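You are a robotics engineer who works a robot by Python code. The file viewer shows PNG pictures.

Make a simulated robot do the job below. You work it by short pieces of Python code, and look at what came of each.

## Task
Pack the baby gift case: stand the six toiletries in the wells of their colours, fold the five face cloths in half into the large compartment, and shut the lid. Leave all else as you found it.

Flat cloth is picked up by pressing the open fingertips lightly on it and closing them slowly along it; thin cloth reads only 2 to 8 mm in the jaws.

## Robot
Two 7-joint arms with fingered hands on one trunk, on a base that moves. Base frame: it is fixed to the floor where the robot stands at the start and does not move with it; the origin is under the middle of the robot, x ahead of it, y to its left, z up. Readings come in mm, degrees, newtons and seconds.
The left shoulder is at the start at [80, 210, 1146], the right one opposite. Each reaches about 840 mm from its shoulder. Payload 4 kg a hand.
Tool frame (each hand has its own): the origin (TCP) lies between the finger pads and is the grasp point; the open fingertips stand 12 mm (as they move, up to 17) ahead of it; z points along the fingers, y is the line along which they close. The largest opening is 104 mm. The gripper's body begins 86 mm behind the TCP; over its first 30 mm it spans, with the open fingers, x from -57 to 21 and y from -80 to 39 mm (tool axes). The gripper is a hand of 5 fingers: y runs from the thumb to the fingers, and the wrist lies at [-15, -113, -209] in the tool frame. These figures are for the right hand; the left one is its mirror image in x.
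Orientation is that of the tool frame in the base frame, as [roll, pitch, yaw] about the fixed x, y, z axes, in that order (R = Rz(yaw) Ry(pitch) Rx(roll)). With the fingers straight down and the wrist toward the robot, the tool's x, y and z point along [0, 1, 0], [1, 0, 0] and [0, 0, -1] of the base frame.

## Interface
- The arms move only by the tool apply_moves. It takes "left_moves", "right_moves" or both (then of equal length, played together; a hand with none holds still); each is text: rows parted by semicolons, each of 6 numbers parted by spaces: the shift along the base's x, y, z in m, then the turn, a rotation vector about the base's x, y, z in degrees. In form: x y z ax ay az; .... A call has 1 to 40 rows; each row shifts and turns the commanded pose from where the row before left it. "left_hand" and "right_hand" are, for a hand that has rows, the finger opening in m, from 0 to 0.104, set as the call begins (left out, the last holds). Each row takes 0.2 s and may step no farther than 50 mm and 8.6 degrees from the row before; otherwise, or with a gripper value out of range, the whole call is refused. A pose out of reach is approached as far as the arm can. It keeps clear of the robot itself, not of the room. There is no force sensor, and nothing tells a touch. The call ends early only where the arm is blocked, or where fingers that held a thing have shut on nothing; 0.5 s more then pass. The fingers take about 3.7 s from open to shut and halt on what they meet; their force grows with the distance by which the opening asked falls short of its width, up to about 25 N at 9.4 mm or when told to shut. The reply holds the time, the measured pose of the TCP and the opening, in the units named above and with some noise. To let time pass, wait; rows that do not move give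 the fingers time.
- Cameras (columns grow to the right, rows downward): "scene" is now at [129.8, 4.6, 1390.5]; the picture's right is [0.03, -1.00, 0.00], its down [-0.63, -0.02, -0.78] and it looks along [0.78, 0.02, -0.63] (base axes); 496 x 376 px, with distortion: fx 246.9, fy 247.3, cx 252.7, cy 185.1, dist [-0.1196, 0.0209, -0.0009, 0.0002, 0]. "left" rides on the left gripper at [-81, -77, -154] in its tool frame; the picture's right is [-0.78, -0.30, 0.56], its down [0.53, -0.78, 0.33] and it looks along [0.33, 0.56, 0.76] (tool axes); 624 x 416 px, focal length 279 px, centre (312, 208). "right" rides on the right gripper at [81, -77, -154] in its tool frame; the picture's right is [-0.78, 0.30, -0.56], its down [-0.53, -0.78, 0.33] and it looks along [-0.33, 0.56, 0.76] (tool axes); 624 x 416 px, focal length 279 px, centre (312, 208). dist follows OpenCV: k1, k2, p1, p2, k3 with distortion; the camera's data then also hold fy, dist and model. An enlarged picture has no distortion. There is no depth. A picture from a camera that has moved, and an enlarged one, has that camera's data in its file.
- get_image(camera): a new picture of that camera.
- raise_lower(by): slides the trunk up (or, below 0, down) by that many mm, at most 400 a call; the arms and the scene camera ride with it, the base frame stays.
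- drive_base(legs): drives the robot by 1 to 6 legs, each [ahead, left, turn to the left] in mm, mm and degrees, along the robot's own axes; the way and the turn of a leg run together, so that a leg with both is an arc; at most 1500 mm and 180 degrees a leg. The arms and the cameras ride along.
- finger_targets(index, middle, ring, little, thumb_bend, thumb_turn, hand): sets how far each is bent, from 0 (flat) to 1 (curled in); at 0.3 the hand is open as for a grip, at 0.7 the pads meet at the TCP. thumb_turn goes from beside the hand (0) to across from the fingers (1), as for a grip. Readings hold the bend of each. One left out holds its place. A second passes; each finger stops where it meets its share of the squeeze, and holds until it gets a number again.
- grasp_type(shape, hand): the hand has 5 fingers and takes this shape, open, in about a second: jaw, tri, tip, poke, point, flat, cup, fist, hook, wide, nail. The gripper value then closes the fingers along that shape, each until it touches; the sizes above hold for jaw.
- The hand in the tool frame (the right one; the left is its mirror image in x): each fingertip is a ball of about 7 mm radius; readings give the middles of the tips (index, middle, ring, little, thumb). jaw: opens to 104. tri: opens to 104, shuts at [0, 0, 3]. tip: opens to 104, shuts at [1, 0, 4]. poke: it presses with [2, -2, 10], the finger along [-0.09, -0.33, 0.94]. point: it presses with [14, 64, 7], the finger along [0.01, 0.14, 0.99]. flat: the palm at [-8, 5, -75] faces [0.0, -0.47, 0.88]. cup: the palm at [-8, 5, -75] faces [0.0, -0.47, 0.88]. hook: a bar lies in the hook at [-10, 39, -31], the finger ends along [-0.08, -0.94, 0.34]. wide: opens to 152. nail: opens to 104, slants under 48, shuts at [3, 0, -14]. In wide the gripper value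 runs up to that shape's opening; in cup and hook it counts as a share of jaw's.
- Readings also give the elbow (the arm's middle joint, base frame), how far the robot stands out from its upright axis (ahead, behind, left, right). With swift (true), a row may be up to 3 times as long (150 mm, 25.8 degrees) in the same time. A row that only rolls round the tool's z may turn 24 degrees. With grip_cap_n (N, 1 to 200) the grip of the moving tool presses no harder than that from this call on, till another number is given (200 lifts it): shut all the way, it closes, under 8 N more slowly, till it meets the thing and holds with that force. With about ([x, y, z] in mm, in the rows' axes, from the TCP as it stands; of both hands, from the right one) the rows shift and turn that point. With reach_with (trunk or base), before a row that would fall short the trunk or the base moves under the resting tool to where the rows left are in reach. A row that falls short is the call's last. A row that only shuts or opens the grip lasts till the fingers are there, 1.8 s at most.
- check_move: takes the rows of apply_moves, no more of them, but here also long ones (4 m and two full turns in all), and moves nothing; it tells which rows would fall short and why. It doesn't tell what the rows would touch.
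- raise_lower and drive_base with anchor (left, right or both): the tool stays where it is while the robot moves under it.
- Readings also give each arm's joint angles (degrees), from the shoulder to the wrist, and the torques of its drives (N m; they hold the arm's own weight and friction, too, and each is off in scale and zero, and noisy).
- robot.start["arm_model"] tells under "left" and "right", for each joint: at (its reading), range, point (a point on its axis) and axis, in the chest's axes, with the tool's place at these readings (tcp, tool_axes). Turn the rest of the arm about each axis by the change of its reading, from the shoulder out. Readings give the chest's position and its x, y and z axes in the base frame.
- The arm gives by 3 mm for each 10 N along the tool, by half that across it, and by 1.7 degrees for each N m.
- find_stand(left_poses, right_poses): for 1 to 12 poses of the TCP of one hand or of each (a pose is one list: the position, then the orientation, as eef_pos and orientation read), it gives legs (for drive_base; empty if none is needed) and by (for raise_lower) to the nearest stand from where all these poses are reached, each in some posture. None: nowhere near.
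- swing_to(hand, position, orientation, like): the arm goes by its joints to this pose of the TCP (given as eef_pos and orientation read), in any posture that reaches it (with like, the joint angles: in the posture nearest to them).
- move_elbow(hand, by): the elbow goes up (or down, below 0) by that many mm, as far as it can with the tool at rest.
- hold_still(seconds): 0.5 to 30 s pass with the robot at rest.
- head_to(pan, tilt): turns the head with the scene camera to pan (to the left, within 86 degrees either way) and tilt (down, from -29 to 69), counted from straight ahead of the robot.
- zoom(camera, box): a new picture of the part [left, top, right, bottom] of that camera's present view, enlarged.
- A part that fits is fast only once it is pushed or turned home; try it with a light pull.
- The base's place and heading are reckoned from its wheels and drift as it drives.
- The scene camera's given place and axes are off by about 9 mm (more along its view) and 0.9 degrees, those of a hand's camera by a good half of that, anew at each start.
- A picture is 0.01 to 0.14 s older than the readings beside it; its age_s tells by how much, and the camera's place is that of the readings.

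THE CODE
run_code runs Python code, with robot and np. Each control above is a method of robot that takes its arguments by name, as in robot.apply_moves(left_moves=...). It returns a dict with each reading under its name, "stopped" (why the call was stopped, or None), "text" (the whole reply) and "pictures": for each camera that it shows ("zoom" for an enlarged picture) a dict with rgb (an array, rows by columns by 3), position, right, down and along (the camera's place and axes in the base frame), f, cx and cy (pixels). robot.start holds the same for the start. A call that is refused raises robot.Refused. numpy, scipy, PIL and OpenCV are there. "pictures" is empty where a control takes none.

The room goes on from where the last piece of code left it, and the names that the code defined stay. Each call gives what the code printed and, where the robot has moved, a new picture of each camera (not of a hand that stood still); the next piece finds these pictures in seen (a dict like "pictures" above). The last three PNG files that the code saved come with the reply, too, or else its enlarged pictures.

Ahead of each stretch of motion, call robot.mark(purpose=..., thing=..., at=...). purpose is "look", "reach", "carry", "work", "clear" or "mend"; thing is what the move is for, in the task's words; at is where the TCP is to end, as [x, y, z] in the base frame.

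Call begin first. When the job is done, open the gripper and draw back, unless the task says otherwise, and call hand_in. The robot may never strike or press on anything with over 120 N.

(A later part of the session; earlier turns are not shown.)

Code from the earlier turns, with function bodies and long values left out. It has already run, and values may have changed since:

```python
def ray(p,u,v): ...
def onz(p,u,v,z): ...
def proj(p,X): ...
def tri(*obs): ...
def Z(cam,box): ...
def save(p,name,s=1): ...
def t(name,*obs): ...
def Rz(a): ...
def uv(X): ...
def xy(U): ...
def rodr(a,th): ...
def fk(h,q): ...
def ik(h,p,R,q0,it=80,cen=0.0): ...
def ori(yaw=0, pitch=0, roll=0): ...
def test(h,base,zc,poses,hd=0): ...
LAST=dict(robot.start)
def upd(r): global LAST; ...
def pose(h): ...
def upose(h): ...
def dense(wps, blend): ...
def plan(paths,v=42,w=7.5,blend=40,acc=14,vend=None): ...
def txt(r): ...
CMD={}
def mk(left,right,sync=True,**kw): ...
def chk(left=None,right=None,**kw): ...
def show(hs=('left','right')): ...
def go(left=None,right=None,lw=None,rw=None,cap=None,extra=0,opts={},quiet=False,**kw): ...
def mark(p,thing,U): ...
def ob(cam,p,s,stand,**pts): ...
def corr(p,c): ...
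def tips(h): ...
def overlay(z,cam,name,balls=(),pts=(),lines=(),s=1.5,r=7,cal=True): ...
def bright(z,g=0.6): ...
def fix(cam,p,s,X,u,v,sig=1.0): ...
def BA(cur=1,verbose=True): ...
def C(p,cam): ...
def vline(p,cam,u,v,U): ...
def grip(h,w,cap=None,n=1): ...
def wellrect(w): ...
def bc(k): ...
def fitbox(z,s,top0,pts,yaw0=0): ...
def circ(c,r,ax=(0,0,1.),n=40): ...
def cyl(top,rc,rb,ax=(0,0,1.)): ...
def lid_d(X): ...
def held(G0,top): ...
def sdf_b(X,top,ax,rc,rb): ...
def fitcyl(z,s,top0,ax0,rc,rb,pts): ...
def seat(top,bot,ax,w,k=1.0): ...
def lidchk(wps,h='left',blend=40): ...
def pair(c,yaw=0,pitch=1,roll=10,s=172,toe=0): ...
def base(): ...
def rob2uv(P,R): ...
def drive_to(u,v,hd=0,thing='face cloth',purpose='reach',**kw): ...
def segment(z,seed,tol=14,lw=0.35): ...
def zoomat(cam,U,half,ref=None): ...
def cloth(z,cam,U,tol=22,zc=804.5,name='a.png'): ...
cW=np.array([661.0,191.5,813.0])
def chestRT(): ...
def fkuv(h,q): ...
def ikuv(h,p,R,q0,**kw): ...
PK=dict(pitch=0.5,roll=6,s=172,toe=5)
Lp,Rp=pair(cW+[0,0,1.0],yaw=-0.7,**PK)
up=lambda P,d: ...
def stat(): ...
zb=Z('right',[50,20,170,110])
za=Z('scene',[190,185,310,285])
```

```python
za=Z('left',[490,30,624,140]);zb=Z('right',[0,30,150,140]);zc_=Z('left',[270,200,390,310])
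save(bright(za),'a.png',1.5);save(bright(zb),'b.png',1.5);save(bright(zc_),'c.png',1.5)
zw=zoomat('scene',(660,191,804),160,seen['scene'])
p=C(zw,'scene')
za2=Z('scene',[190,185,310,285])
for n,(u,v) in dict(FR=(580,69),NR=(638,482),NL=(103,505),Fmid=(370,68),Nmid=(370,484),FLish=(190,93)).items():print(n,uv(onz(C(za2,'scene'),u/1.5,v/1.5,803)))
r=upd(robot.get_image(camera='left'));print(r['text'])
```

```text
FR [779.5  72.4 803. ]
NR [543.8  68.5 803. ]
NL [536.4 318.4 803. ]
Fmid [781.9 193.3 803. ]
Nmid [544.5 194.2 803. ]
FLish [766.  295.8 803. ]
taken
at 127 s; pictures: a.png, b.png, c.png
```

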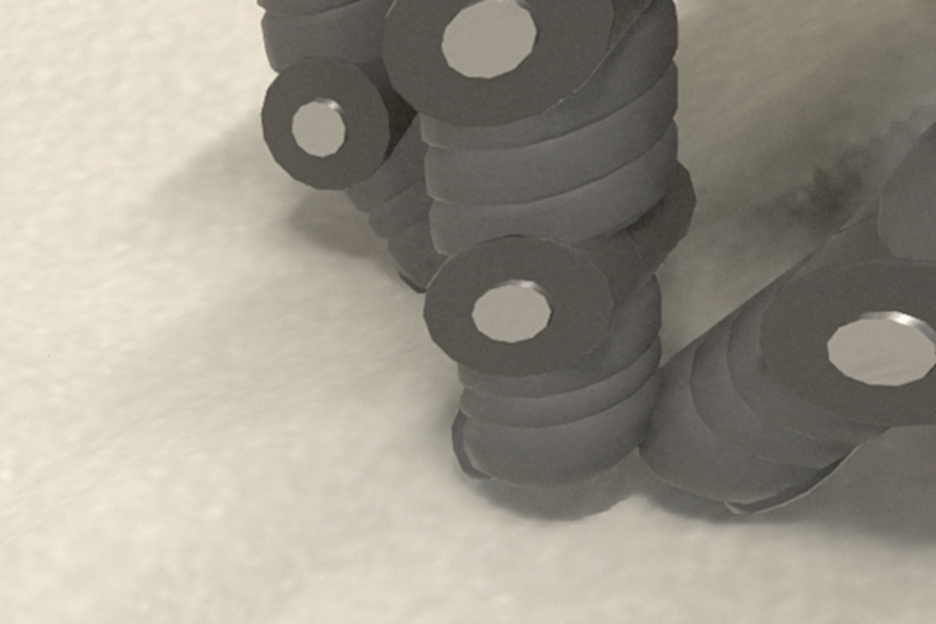

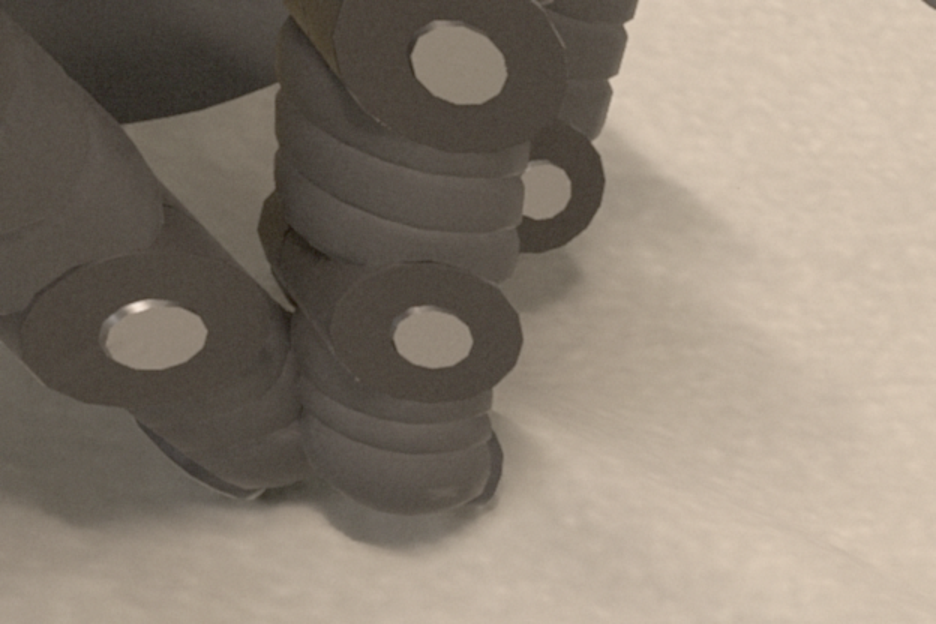

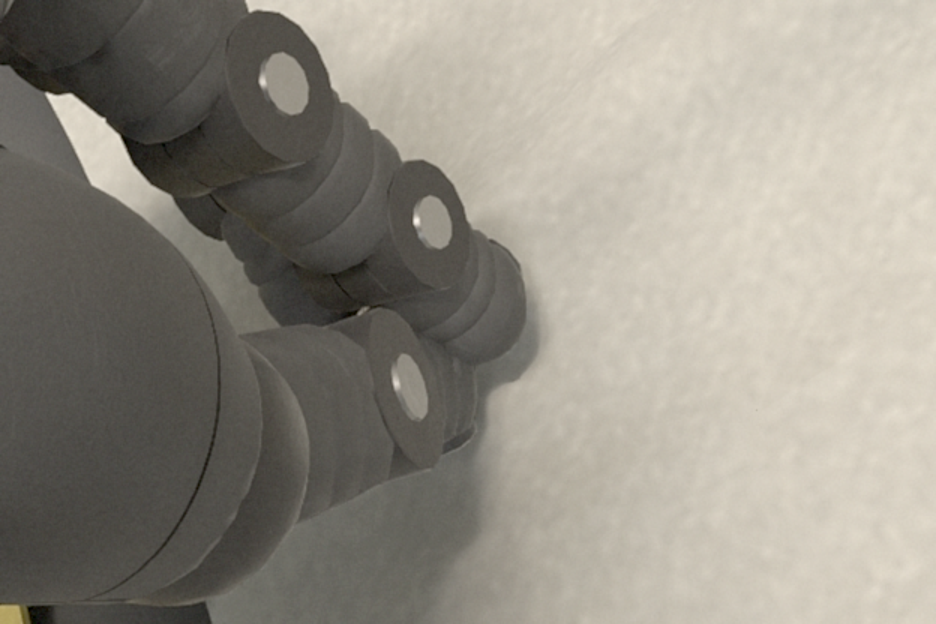

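```python
go(left=[up(Lp,[0,0,18])],right=[up(Rp,[0,0,18])],v=6,acc=4,quiet=True);stat()
print(LAST['left_fingertips'],LAST['right_fingertips'])
za=Z('left',[440,0,624,170]);zb=Z('right',[0,0,184,170])
save(bright(za),'a.png',1.5);save(bright(zb),'b.png',1.5)
```

```text
left cmd-z 832.0 z 831.8 w 0.0 tips z [829.5 828.1 829.7] tq [0.8, 2.67, 3.55, 4.03, -0.4, 1.0, 0.07]
right cmd-z 832.0 z 830.9 w 0.0 tips z [827.2 827.3 829.6] tq [0.26, 2.76, 1.73, 6.45, -0.28, 0.5, 0.02]
[[-9.1, -2.1, 3.3], [8.9, 12.0, 2.9], [25.0, -5.4, -64.9], [36.6, -6.3, -70.3], [2.5, -2.0, 1.8]] [[7.5, 0.7, 4.5], [-8.5, 13.0, 2.8], [-24.3, -8.0, -61.7], [-36.0, -6.5, -68.3], [-2.8, 0.8, 1.0]]
at 129 s; pictures: scene, right, left, a.png, b.png
```

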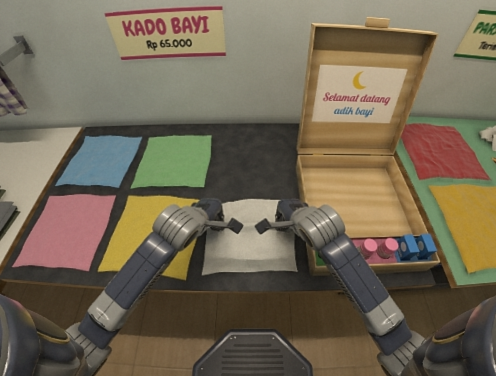

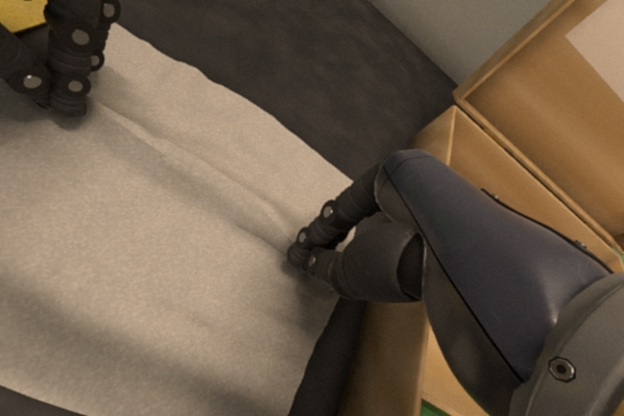

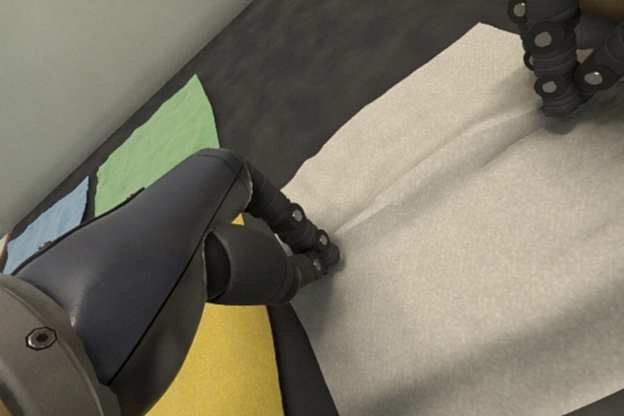

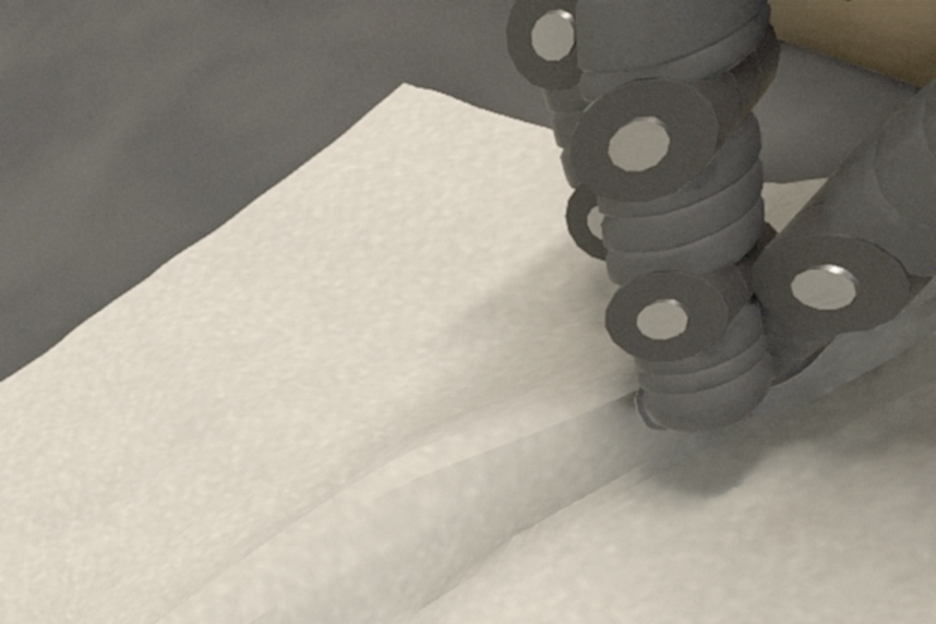

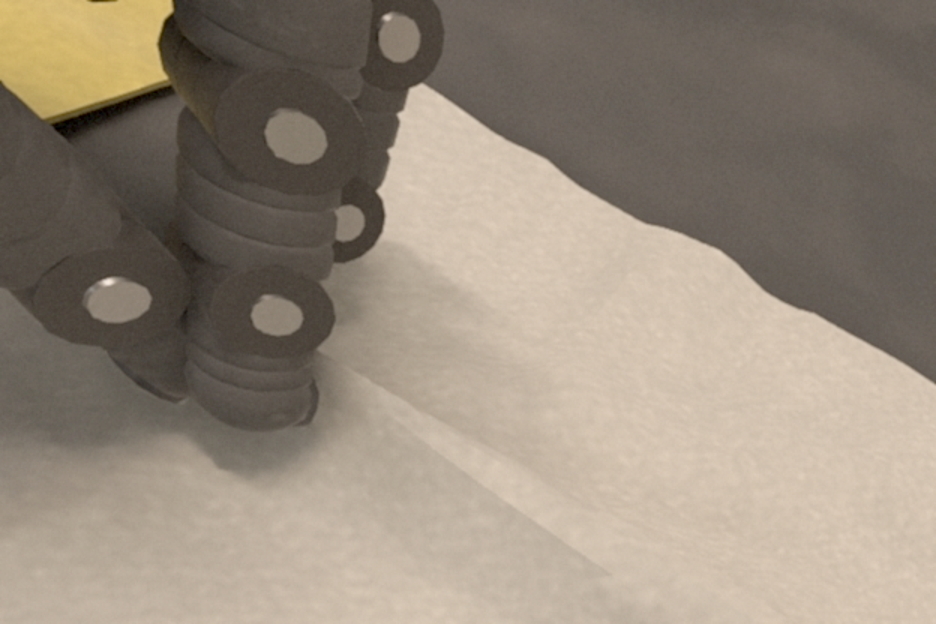

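```python
mark('work','white face cloth (lift it by its middle so it folds in half)',Lp[0]+[0,0,190])
L2,R2=pair([668,191.5,1010],yaw=0,**{**PK,'pitch':8})
go(left=[up(Lp,[5,0,110]),L2],right=[up(Rp,[5,0,110]),R2],v=28,acc=8,extra=2);stat()
za=Z('scene',[170,130,330,290]);save(za,'a.png',1.5)
```

```text
left uvz [ 668.3  277.1 1010.2] z [0.13, -0.11, -0.99] y [0.99, -0.07, 0.14] w 0.0 q [35.0, 42.0, -64.0, 127.0, 19.0, -100.0, 47.0] elb [459. 527. 989.]
right uvz [ 668.4  105.6 1010.5] z [0.13, 0.11, -0.98] y [0.99, 0.07, 0.14] w 0.0 q [32.0, 41.0, -62.0, 126.0, 17.0, -101.0, 45.0] elb [ 454. -135.  983.]
left cmd-z 1010.0 z 1010.2 w 0.0 tips z [1007.6 1008.1 1007.9] tq [1.14, 6.12, 4.44, 1.93, -0.69, 1.07, 0.03]
right cmd-z 1010.0 z 1010.5 w 0.0 tips z [1009.6 1007.8 1009.3] tq [0.57, 7.27, 2.83, 3.52, -0.59, 0.51, -0.04]
at 132 s; pictures: scene, right, left, a.png
```

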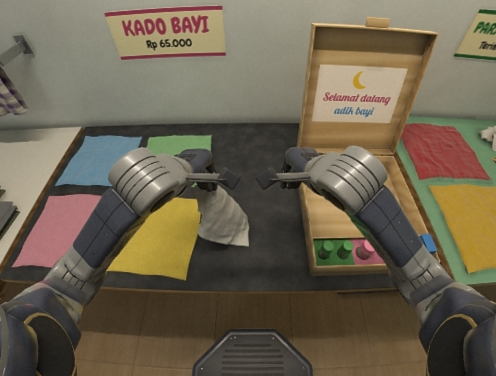

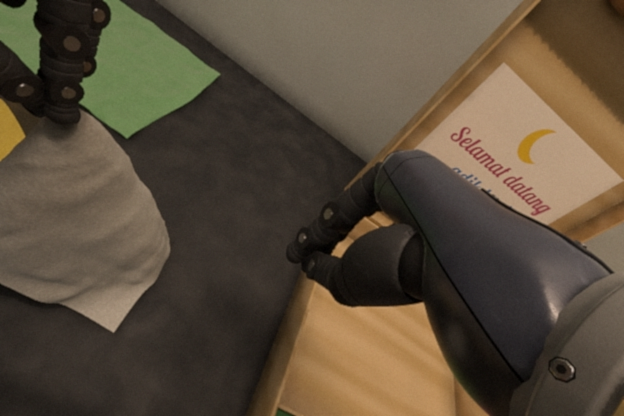

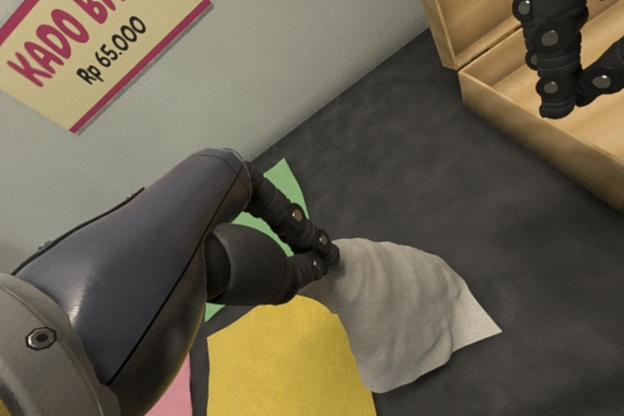

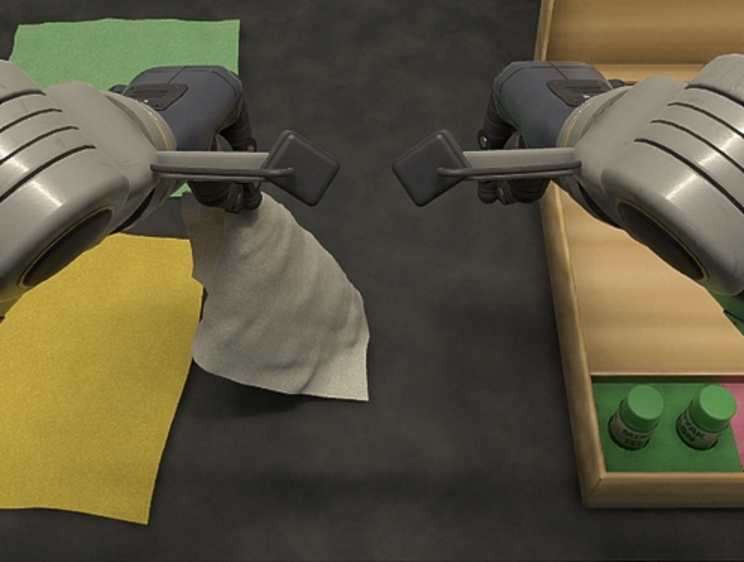

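```python
S7=dict(seen)
za=Z('right',[0,70,240,350]);zb=Z('left',[280,210,540,416]);zc_=Z('scene',[185,170,275,260])
save(bright(za),'a.png',1.5);save(bright(zb),'b.png',1.5);save(bright(zc_),'c.png',1.5)
print('corner',uv(tri((C(S7['right'],'right'),113,332),(C(S7['left'],'left'),502,331),(C(S7['scene'],'scene'),248.5,246))[0]),tri((C(S7['right'],'right'),113,332),(C(S7['left'],'left'),502,331),(C(S7['scene'],'scene'),248.5,246))[1])
print(LAST['left_fingertips'],LAST['right_fingertips'],LAST['left_bend'],LAST['right_bend'])
```

```text
corner [617.6 196.5 805.7] [0.6, 0.8, 0.5]
[[-9.1, -2.1, 3.3], [8.9, 12.0, 2.9], [24.8, -5.0, -65.4], [36.6, -6.3, -70.3], [2.5, -2.0, 1.8]] [[8.4, 1.5, 2.0], [-9.3, 13.1, 3.7], [-24.6, -5.4, -60.6], [-35.4, -7.0, -65.3], [-2.8, 0.8, 1.0]] [0.71, 0.67, 1.0, 1.0, 0.7, 1.0] [0.71, 0.65, 0.99, 1.0, 0.7, 1.0]
at 132 s; pictures: a.png, b.png, c.png
```

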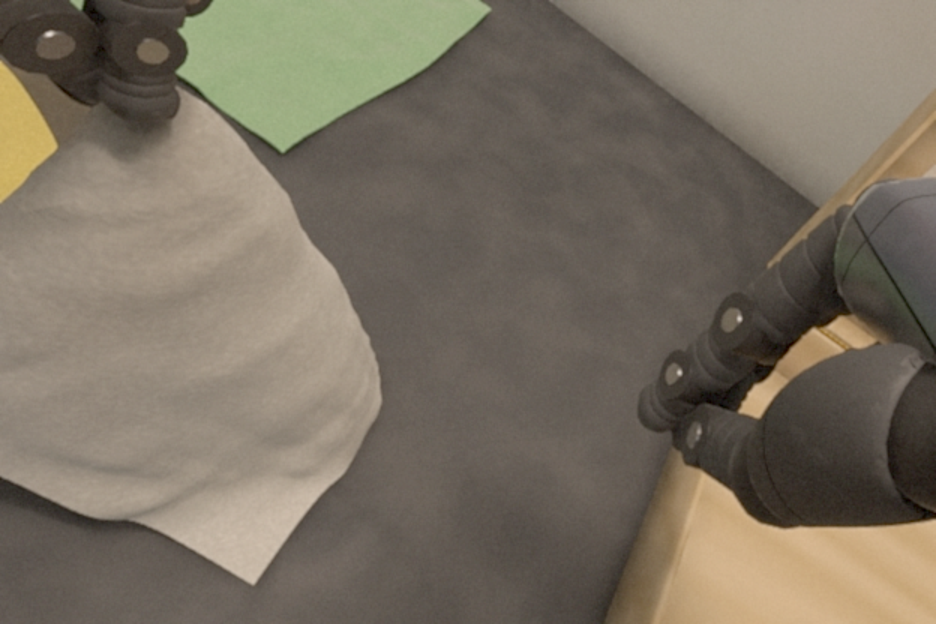

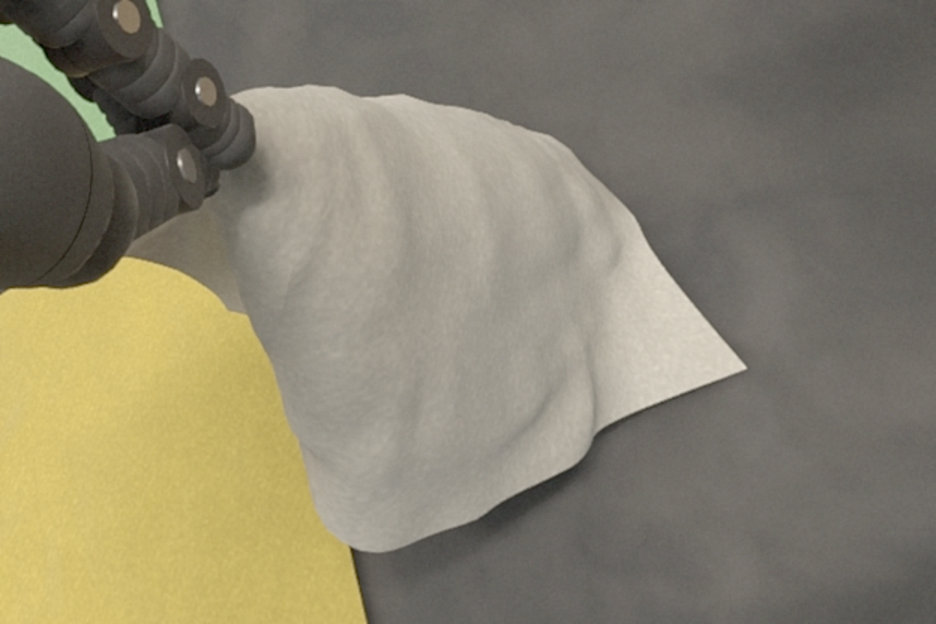

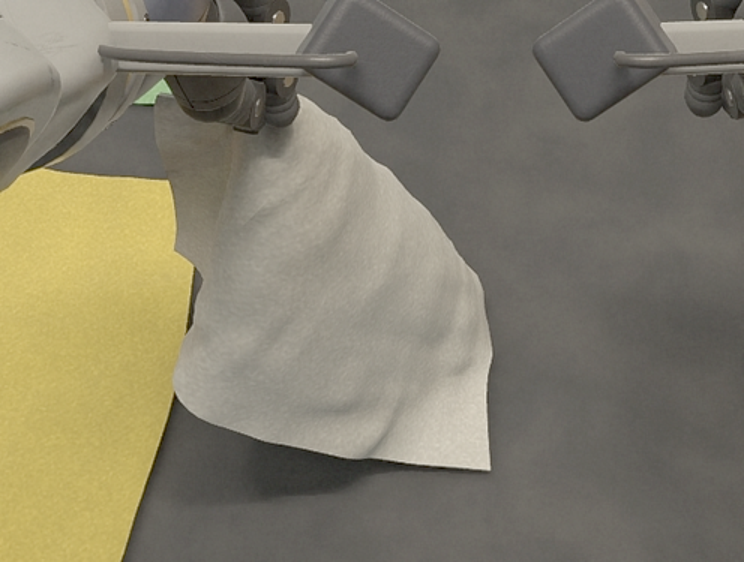

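```python
pl,Rl=upose('left');pr,Rr=upose('right')
Rpark=((640,-50,1010),ori(10,15,10))
wl=[((650,255,1055),ori(-30,15,5)),((590,175,1060),ori(-90,10,25))]
chk(left=wl,right=[((655,20,1020),ori(5,12,8)),Rpark])
chk(left=wl+[((620,172,1010),ori(-90,8,25)),((810,172,835),ori(-90,0,5)),((850,172,817),ori(-90,0,0))])
```

```text
14 rows: every row is in reach
left fingertips at the last pose, as now bent (base frame): [[476.0, 379.0, 1053.0], [496.0, 372.0, 1063.0], [473.0, 394.0, 1129.0], [481.0, 399.0, 1137.0], [485.0, 383.0, 1059.0]]
right fingertips at the last pose, as now bent (base frame): [[610.0, 199.0, 1008.0], [630.0, 190.0, 1009.0], [613.0, 149.0, 1061.0], [617.0, 138.0, 1064.0], [616.0, 188.0, 1008.0]]
23 rows: every row is in reach
left fingertips at the last pose, as now bent (base frame): [[717.0, 472.0, 814.0], [739.0, 466.0, 814.0], [747.0, 488.0, 883.0], [758.0, 493.0, 887.0], [727.0, 476.0, 815.0]]
at 132 s; pictures: scene
```

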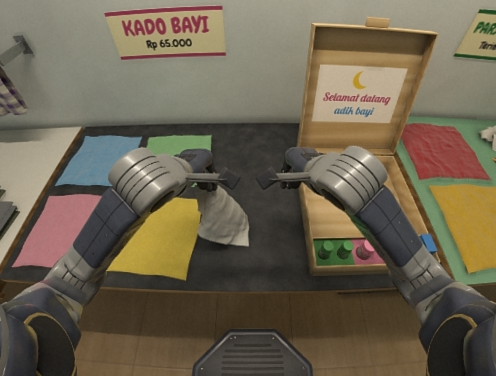

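```python
mark('mend','white face cloth (slipped from the right hand; lay it flat again)',(850,172,817))
go(left=wl,right=[((655,20,1020),ori(5,12,8)),Rpark],rw=50,v=30,w=6,extra=2)
S8=dict(seen)
za=Z('scene',[180,130,340,300]);save(bright(za,0.8),'a.png',1.5)
zb=Z('right',[0,0,312,330]);save(bright(zb,0.8),'b.png',1.5)
```

```text
left uvz [ 589.8  175.2 1060.3] z [0.41, -0.17, -0.89] y [-0.07, -0.98, 0.16] w 0.0 q [36.0, 58.0, -65.0, 128.0, 66.0, -76.0, -23.0] elb [ 502.  560. 1051.]
right uvz [ 640.6  -50.1 1009.9] z [0.22, 0.21, -0.95] y [0.96, 0.12, 0.25] w 49.6 q [78.0, 22.0, -54.0, 131.0, 45.0, -90.0, 0.0] elb [ 310. -125.  935.]
at 138 s; pictures: scene, right, left, a.png, b.png
```

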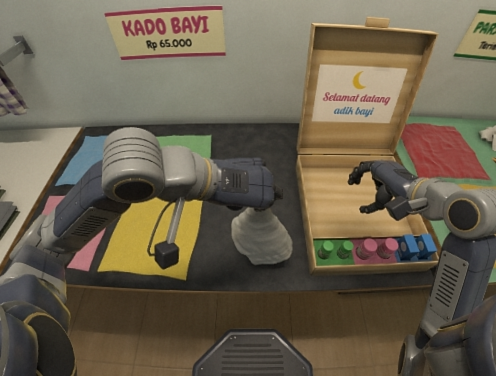

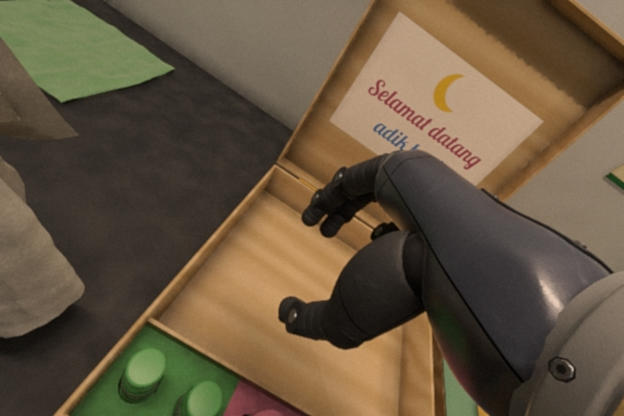

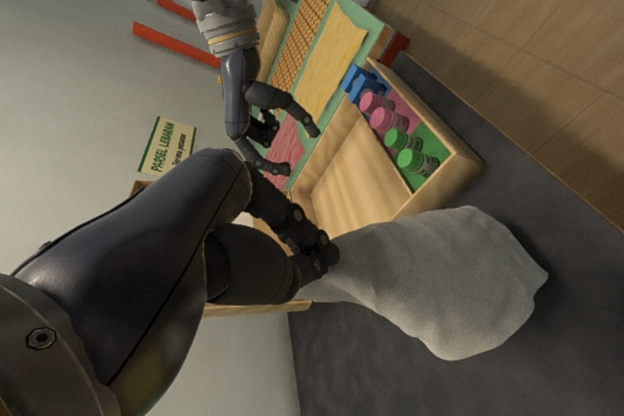

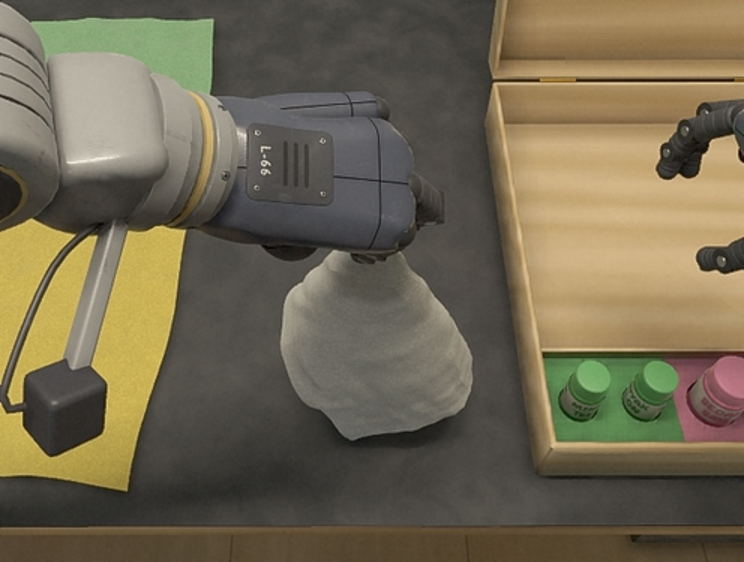

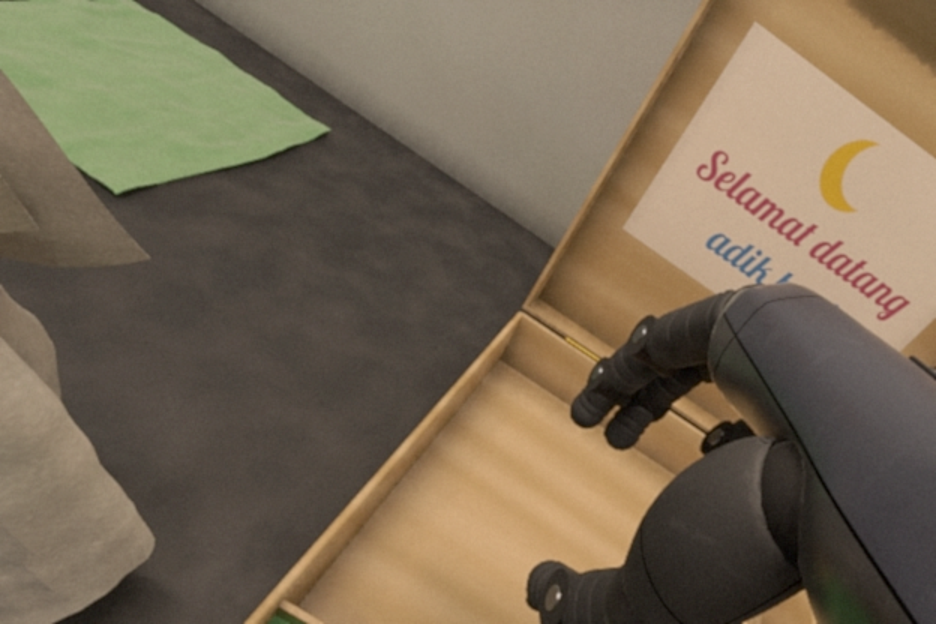

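```python
go(left=[((625,174,1025),ori(-90,8,25)),((730,174,940),ori(-90,4,15)),((810,174,880),ori(-90,2,8))],v=22,w=6,acc=8,extra=1)
za=Z('scene',[180,130,340,300]);save(bright(za,0.8),'a.png',1.5)
```

```text
left uvz [809.8 173.4 879.9] z [0.14, -0.03, -0.99] y [-0.01, -1.0, 0.03] w 0.0 q [14.0, 61.0, -64.0, 55.0, 82.0, -66.0, -65.0] elb [ 555.  475. 1063.]
at 142 s; pictures: scene, left, a.png
```

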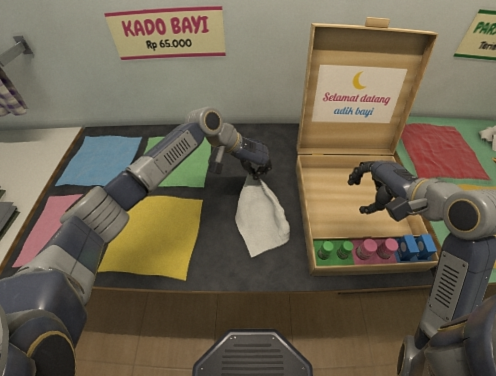

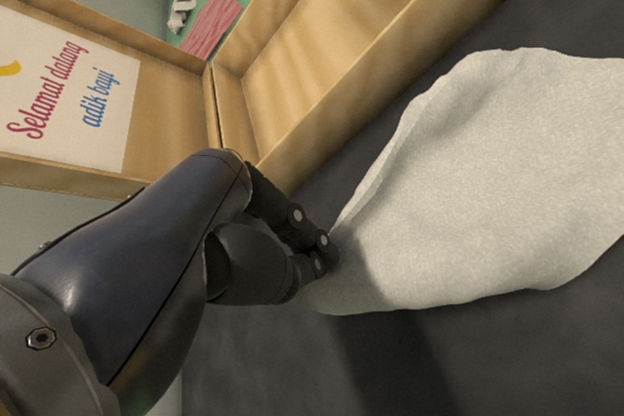

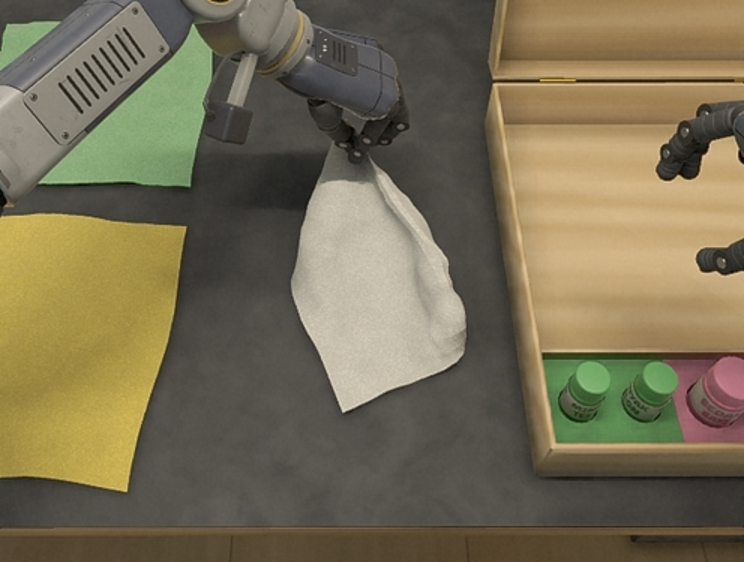

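```python
za=Z('scene',[215,160,315,262]);save(bright(za,1.0),'a.png',2)
zb=Z('left',[290,30,624,330]);save(bright(zb,1.0),'b.png',1.5)
zc_=robot.get_image(camera='right')['pictures']['right'];zc_=Z('right',[0,60,240,340]);save(bright(zc_,0.7),'c.png',1.5)
```

```text
at 142 s; pictures: a.png, b.png, c.png
```

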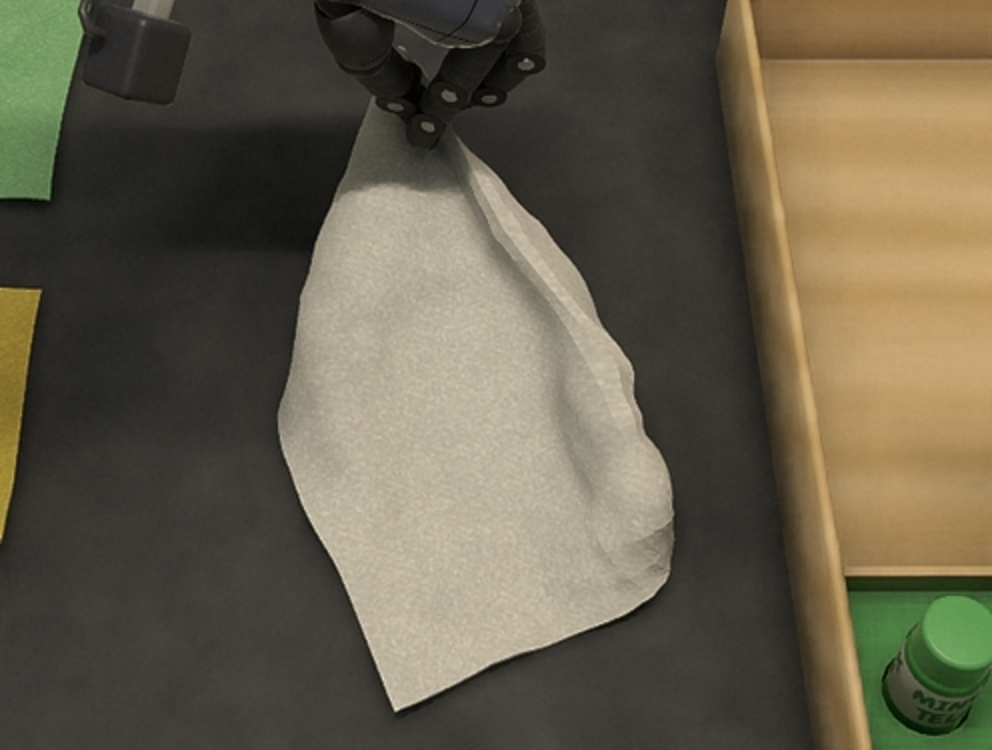

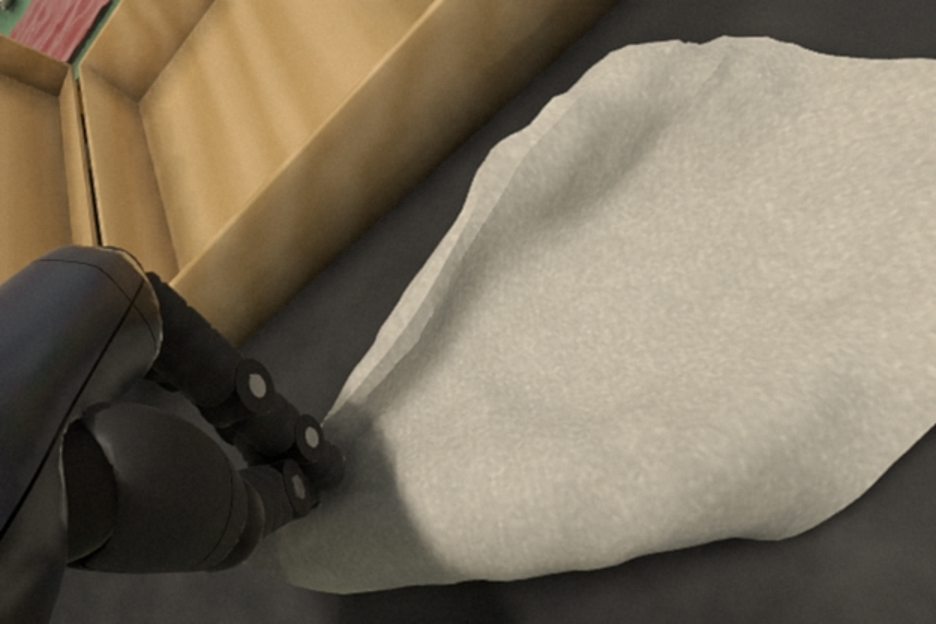

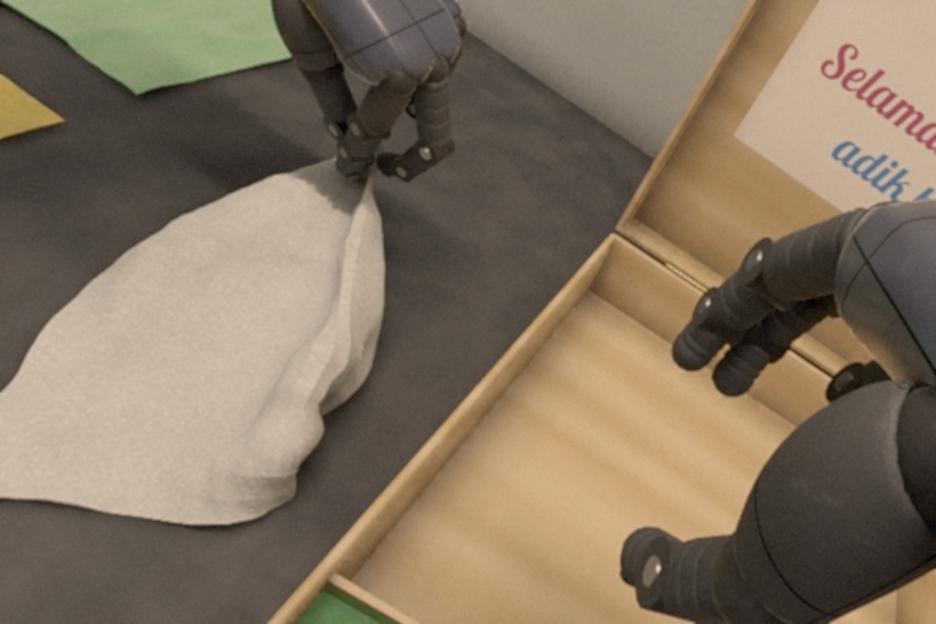

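```python
wl=[((835,180,980),ori(-90,5,15)),((885,185,1062),ori(-90,8,22))]
chk(left=wl+[((850,185,1025),ori(-90,8,15)),((740,185,935),ori(-90,4,0)),((650,185,870),ori(-90,0,-10))])
go(left=wl,v=30,extra=3)
za=Z('scene',[180,100,340,270]);save(bright(za,0.8),'a.png',1.5)
zb=Z('right',[0,0,300,260]);save(bright(zb,0.7),'b.png',1.5)
```

```text
14 rows: every row is in reach
left fingertips at the last pose, as now bent (base frame): [[526.0, 411.0, 869.0], [548.0, 404.0, 866.0], [567.0, 431.0, 931.0], [578.0, 436.0, 933.0], [536.0, 415.0, 868.0]]
left uvz [ 885.5  184.8 1062.1] z [0.37, -0.14, -0.92] y [-0.05, -0.99, 0.13] w 0.0 q [14.0, 78.0, -54.0, 52.0, 88.0, -70.0, -70.0] elb [ 587.  481. 1141.]
at 146 s; pictures: scene, left, a.png, b.png
```

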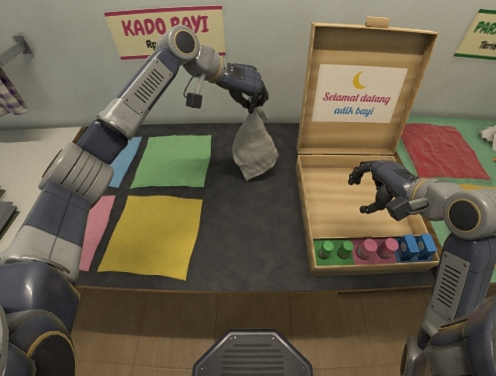

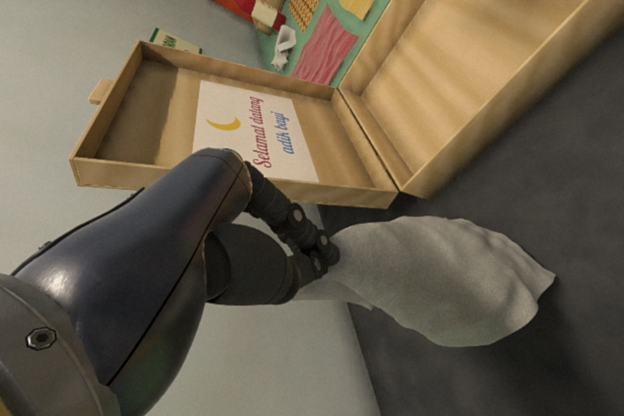

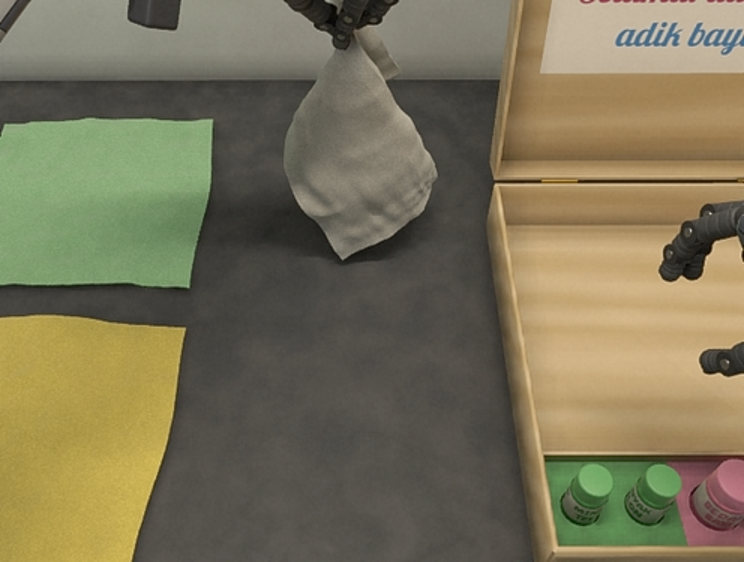

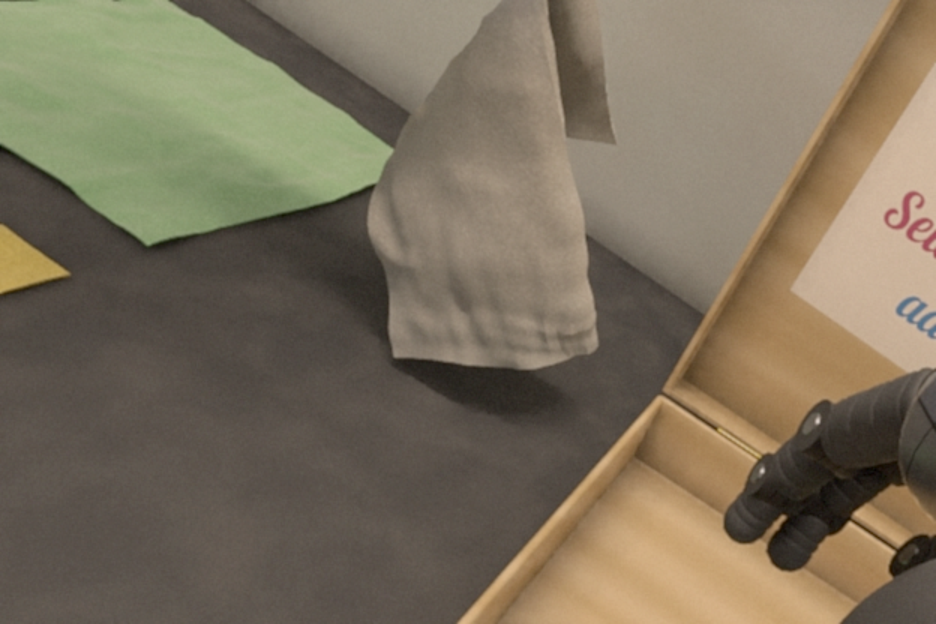

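```python
go(left=[((835,185,1025),ori(-90,8,15)),((720,185,935),ori(-90,4,0)),((635,185,870),ori(-90,0,-10))],v=24,acc=8,extra=1)
za=Z('scene',[180,130,340,300]);save(bright(za,0.9),'a.png',1.5)
zb=Z('right',[0,60,300,400]);save(bright(zb,0.7),'b.png',1.5)
```

```text
left uvz [635.1 184.9 869.7] z [-0.18, 0.0, -0.98] y [-0.0, -1.0, 0.0] w 0.0 q [30.0, 50.0, -75.0, 85.0, 80.0, -76.0, -41.0] elb [ 496.  526. 1020.]
at 151 s; pictures: scene, left, a.png, b.png
```

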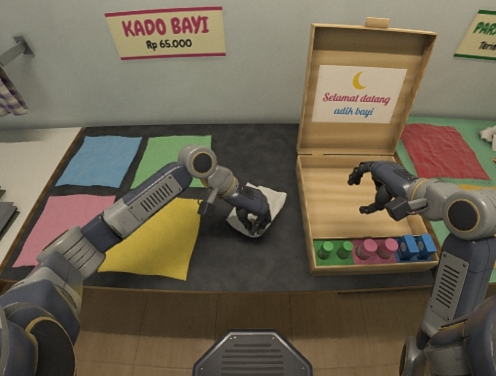

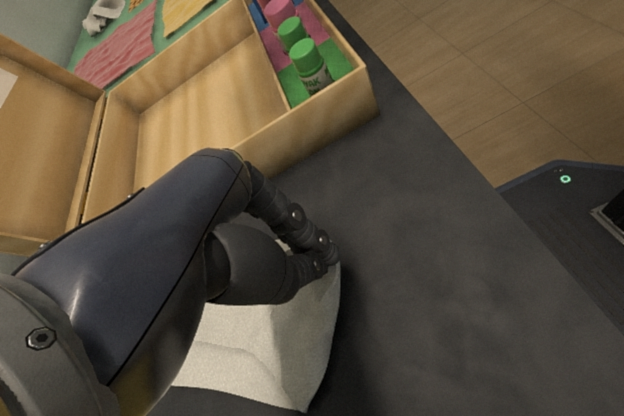

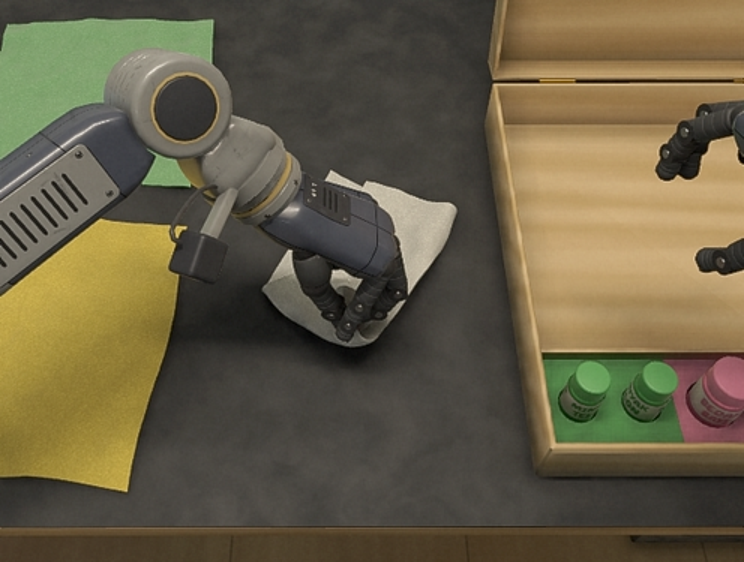

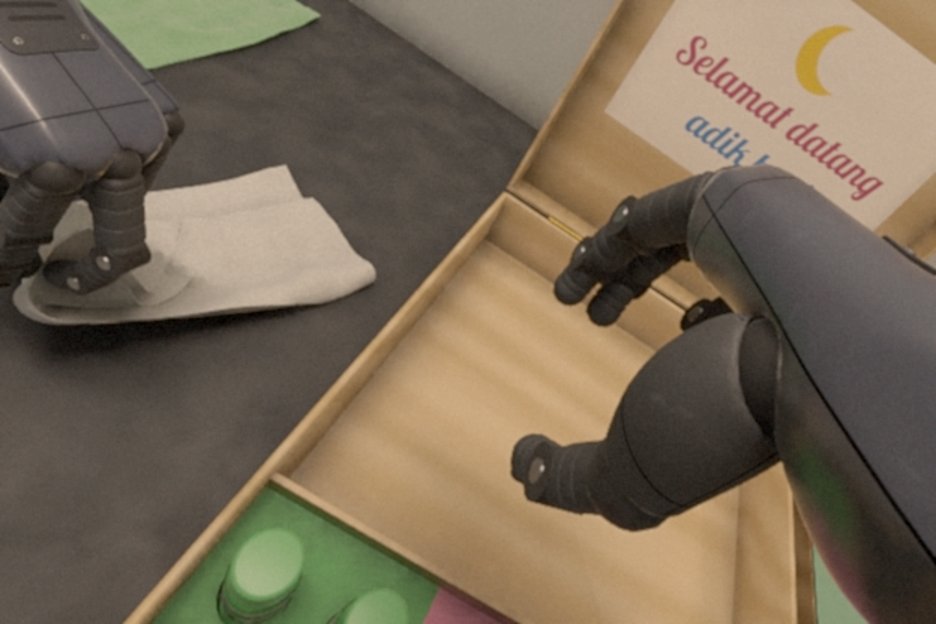

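```python
go(left=[((600,190,835),ori(-90,0,-10)),((580,192,820),ori(-90,0,-10))],v=20,acc=8)
grip('left',50)
go(left=[((565,200,880),ori(-85,0,-5)),((600,330,950),ori(-30,8,-5))],v=35)
za=Z('scene',[195,170,315,290]);save(bright(za,1),'a.png',2)
```

```text
left uvz [579.9 192.3 820.2] z [-0.18, -0.0, -0.98] y [-0.0, -1.0, 0.0] w 0.0 q [40.0, 40.0, -86.0, 92.0, 72.0, -73.0, -42.0] elb [442. 538. 986.]
grip 49.6 None [[-8.3, 31.8, 3.6], [8.6, 32.1, 3.1], [25.7, -7.6, -55.8], [35.8, -7.8, -61.9], [-0.2, -33.5, 3.7]] 154.1
left uvz [600.3 330.1 949.7] z [0.07, -0.14, -0.99] y [0.86, -0.48, 0.14] w 49.6 q [91.0, 31.0, -95.0, 133.0, 42.0, -79.0, 2.0] elb [288. 556. 961.]
at 157 s; pictures: scene, left, a.png
```

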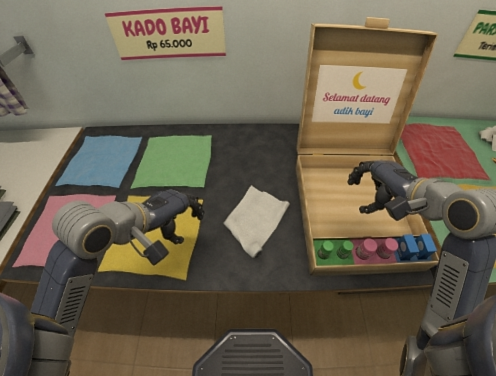

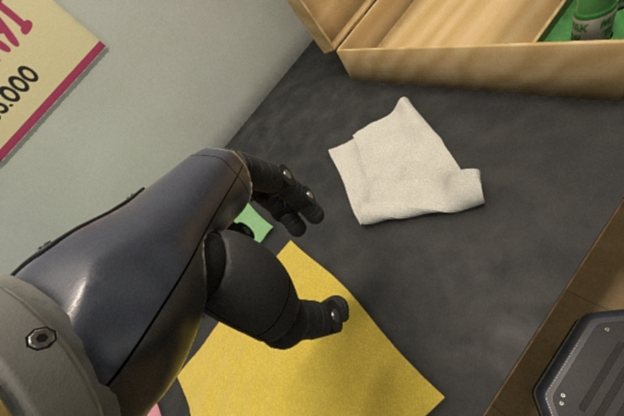

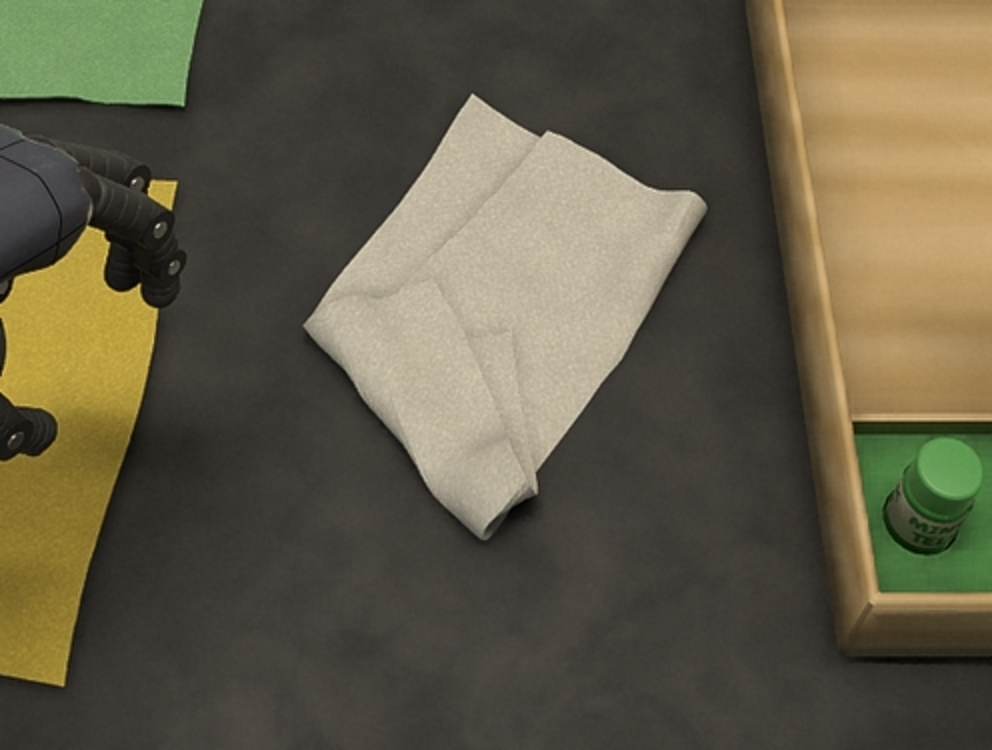

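```python
S9=dict(seen)
z20=Z('scene',[232,178,292,224]);z21=Z('left',[315,85,435,175]);
r=robot.get_image(camera='right');z22=Z('right',[0,110,150,250])
save(z20,'a.png',2);save(z21,'b.png',1.5);save(bright(z22,0.8),'c.png',1.5)
```

```text
at 157 s; pictures: a.png, b.png, c.png
```

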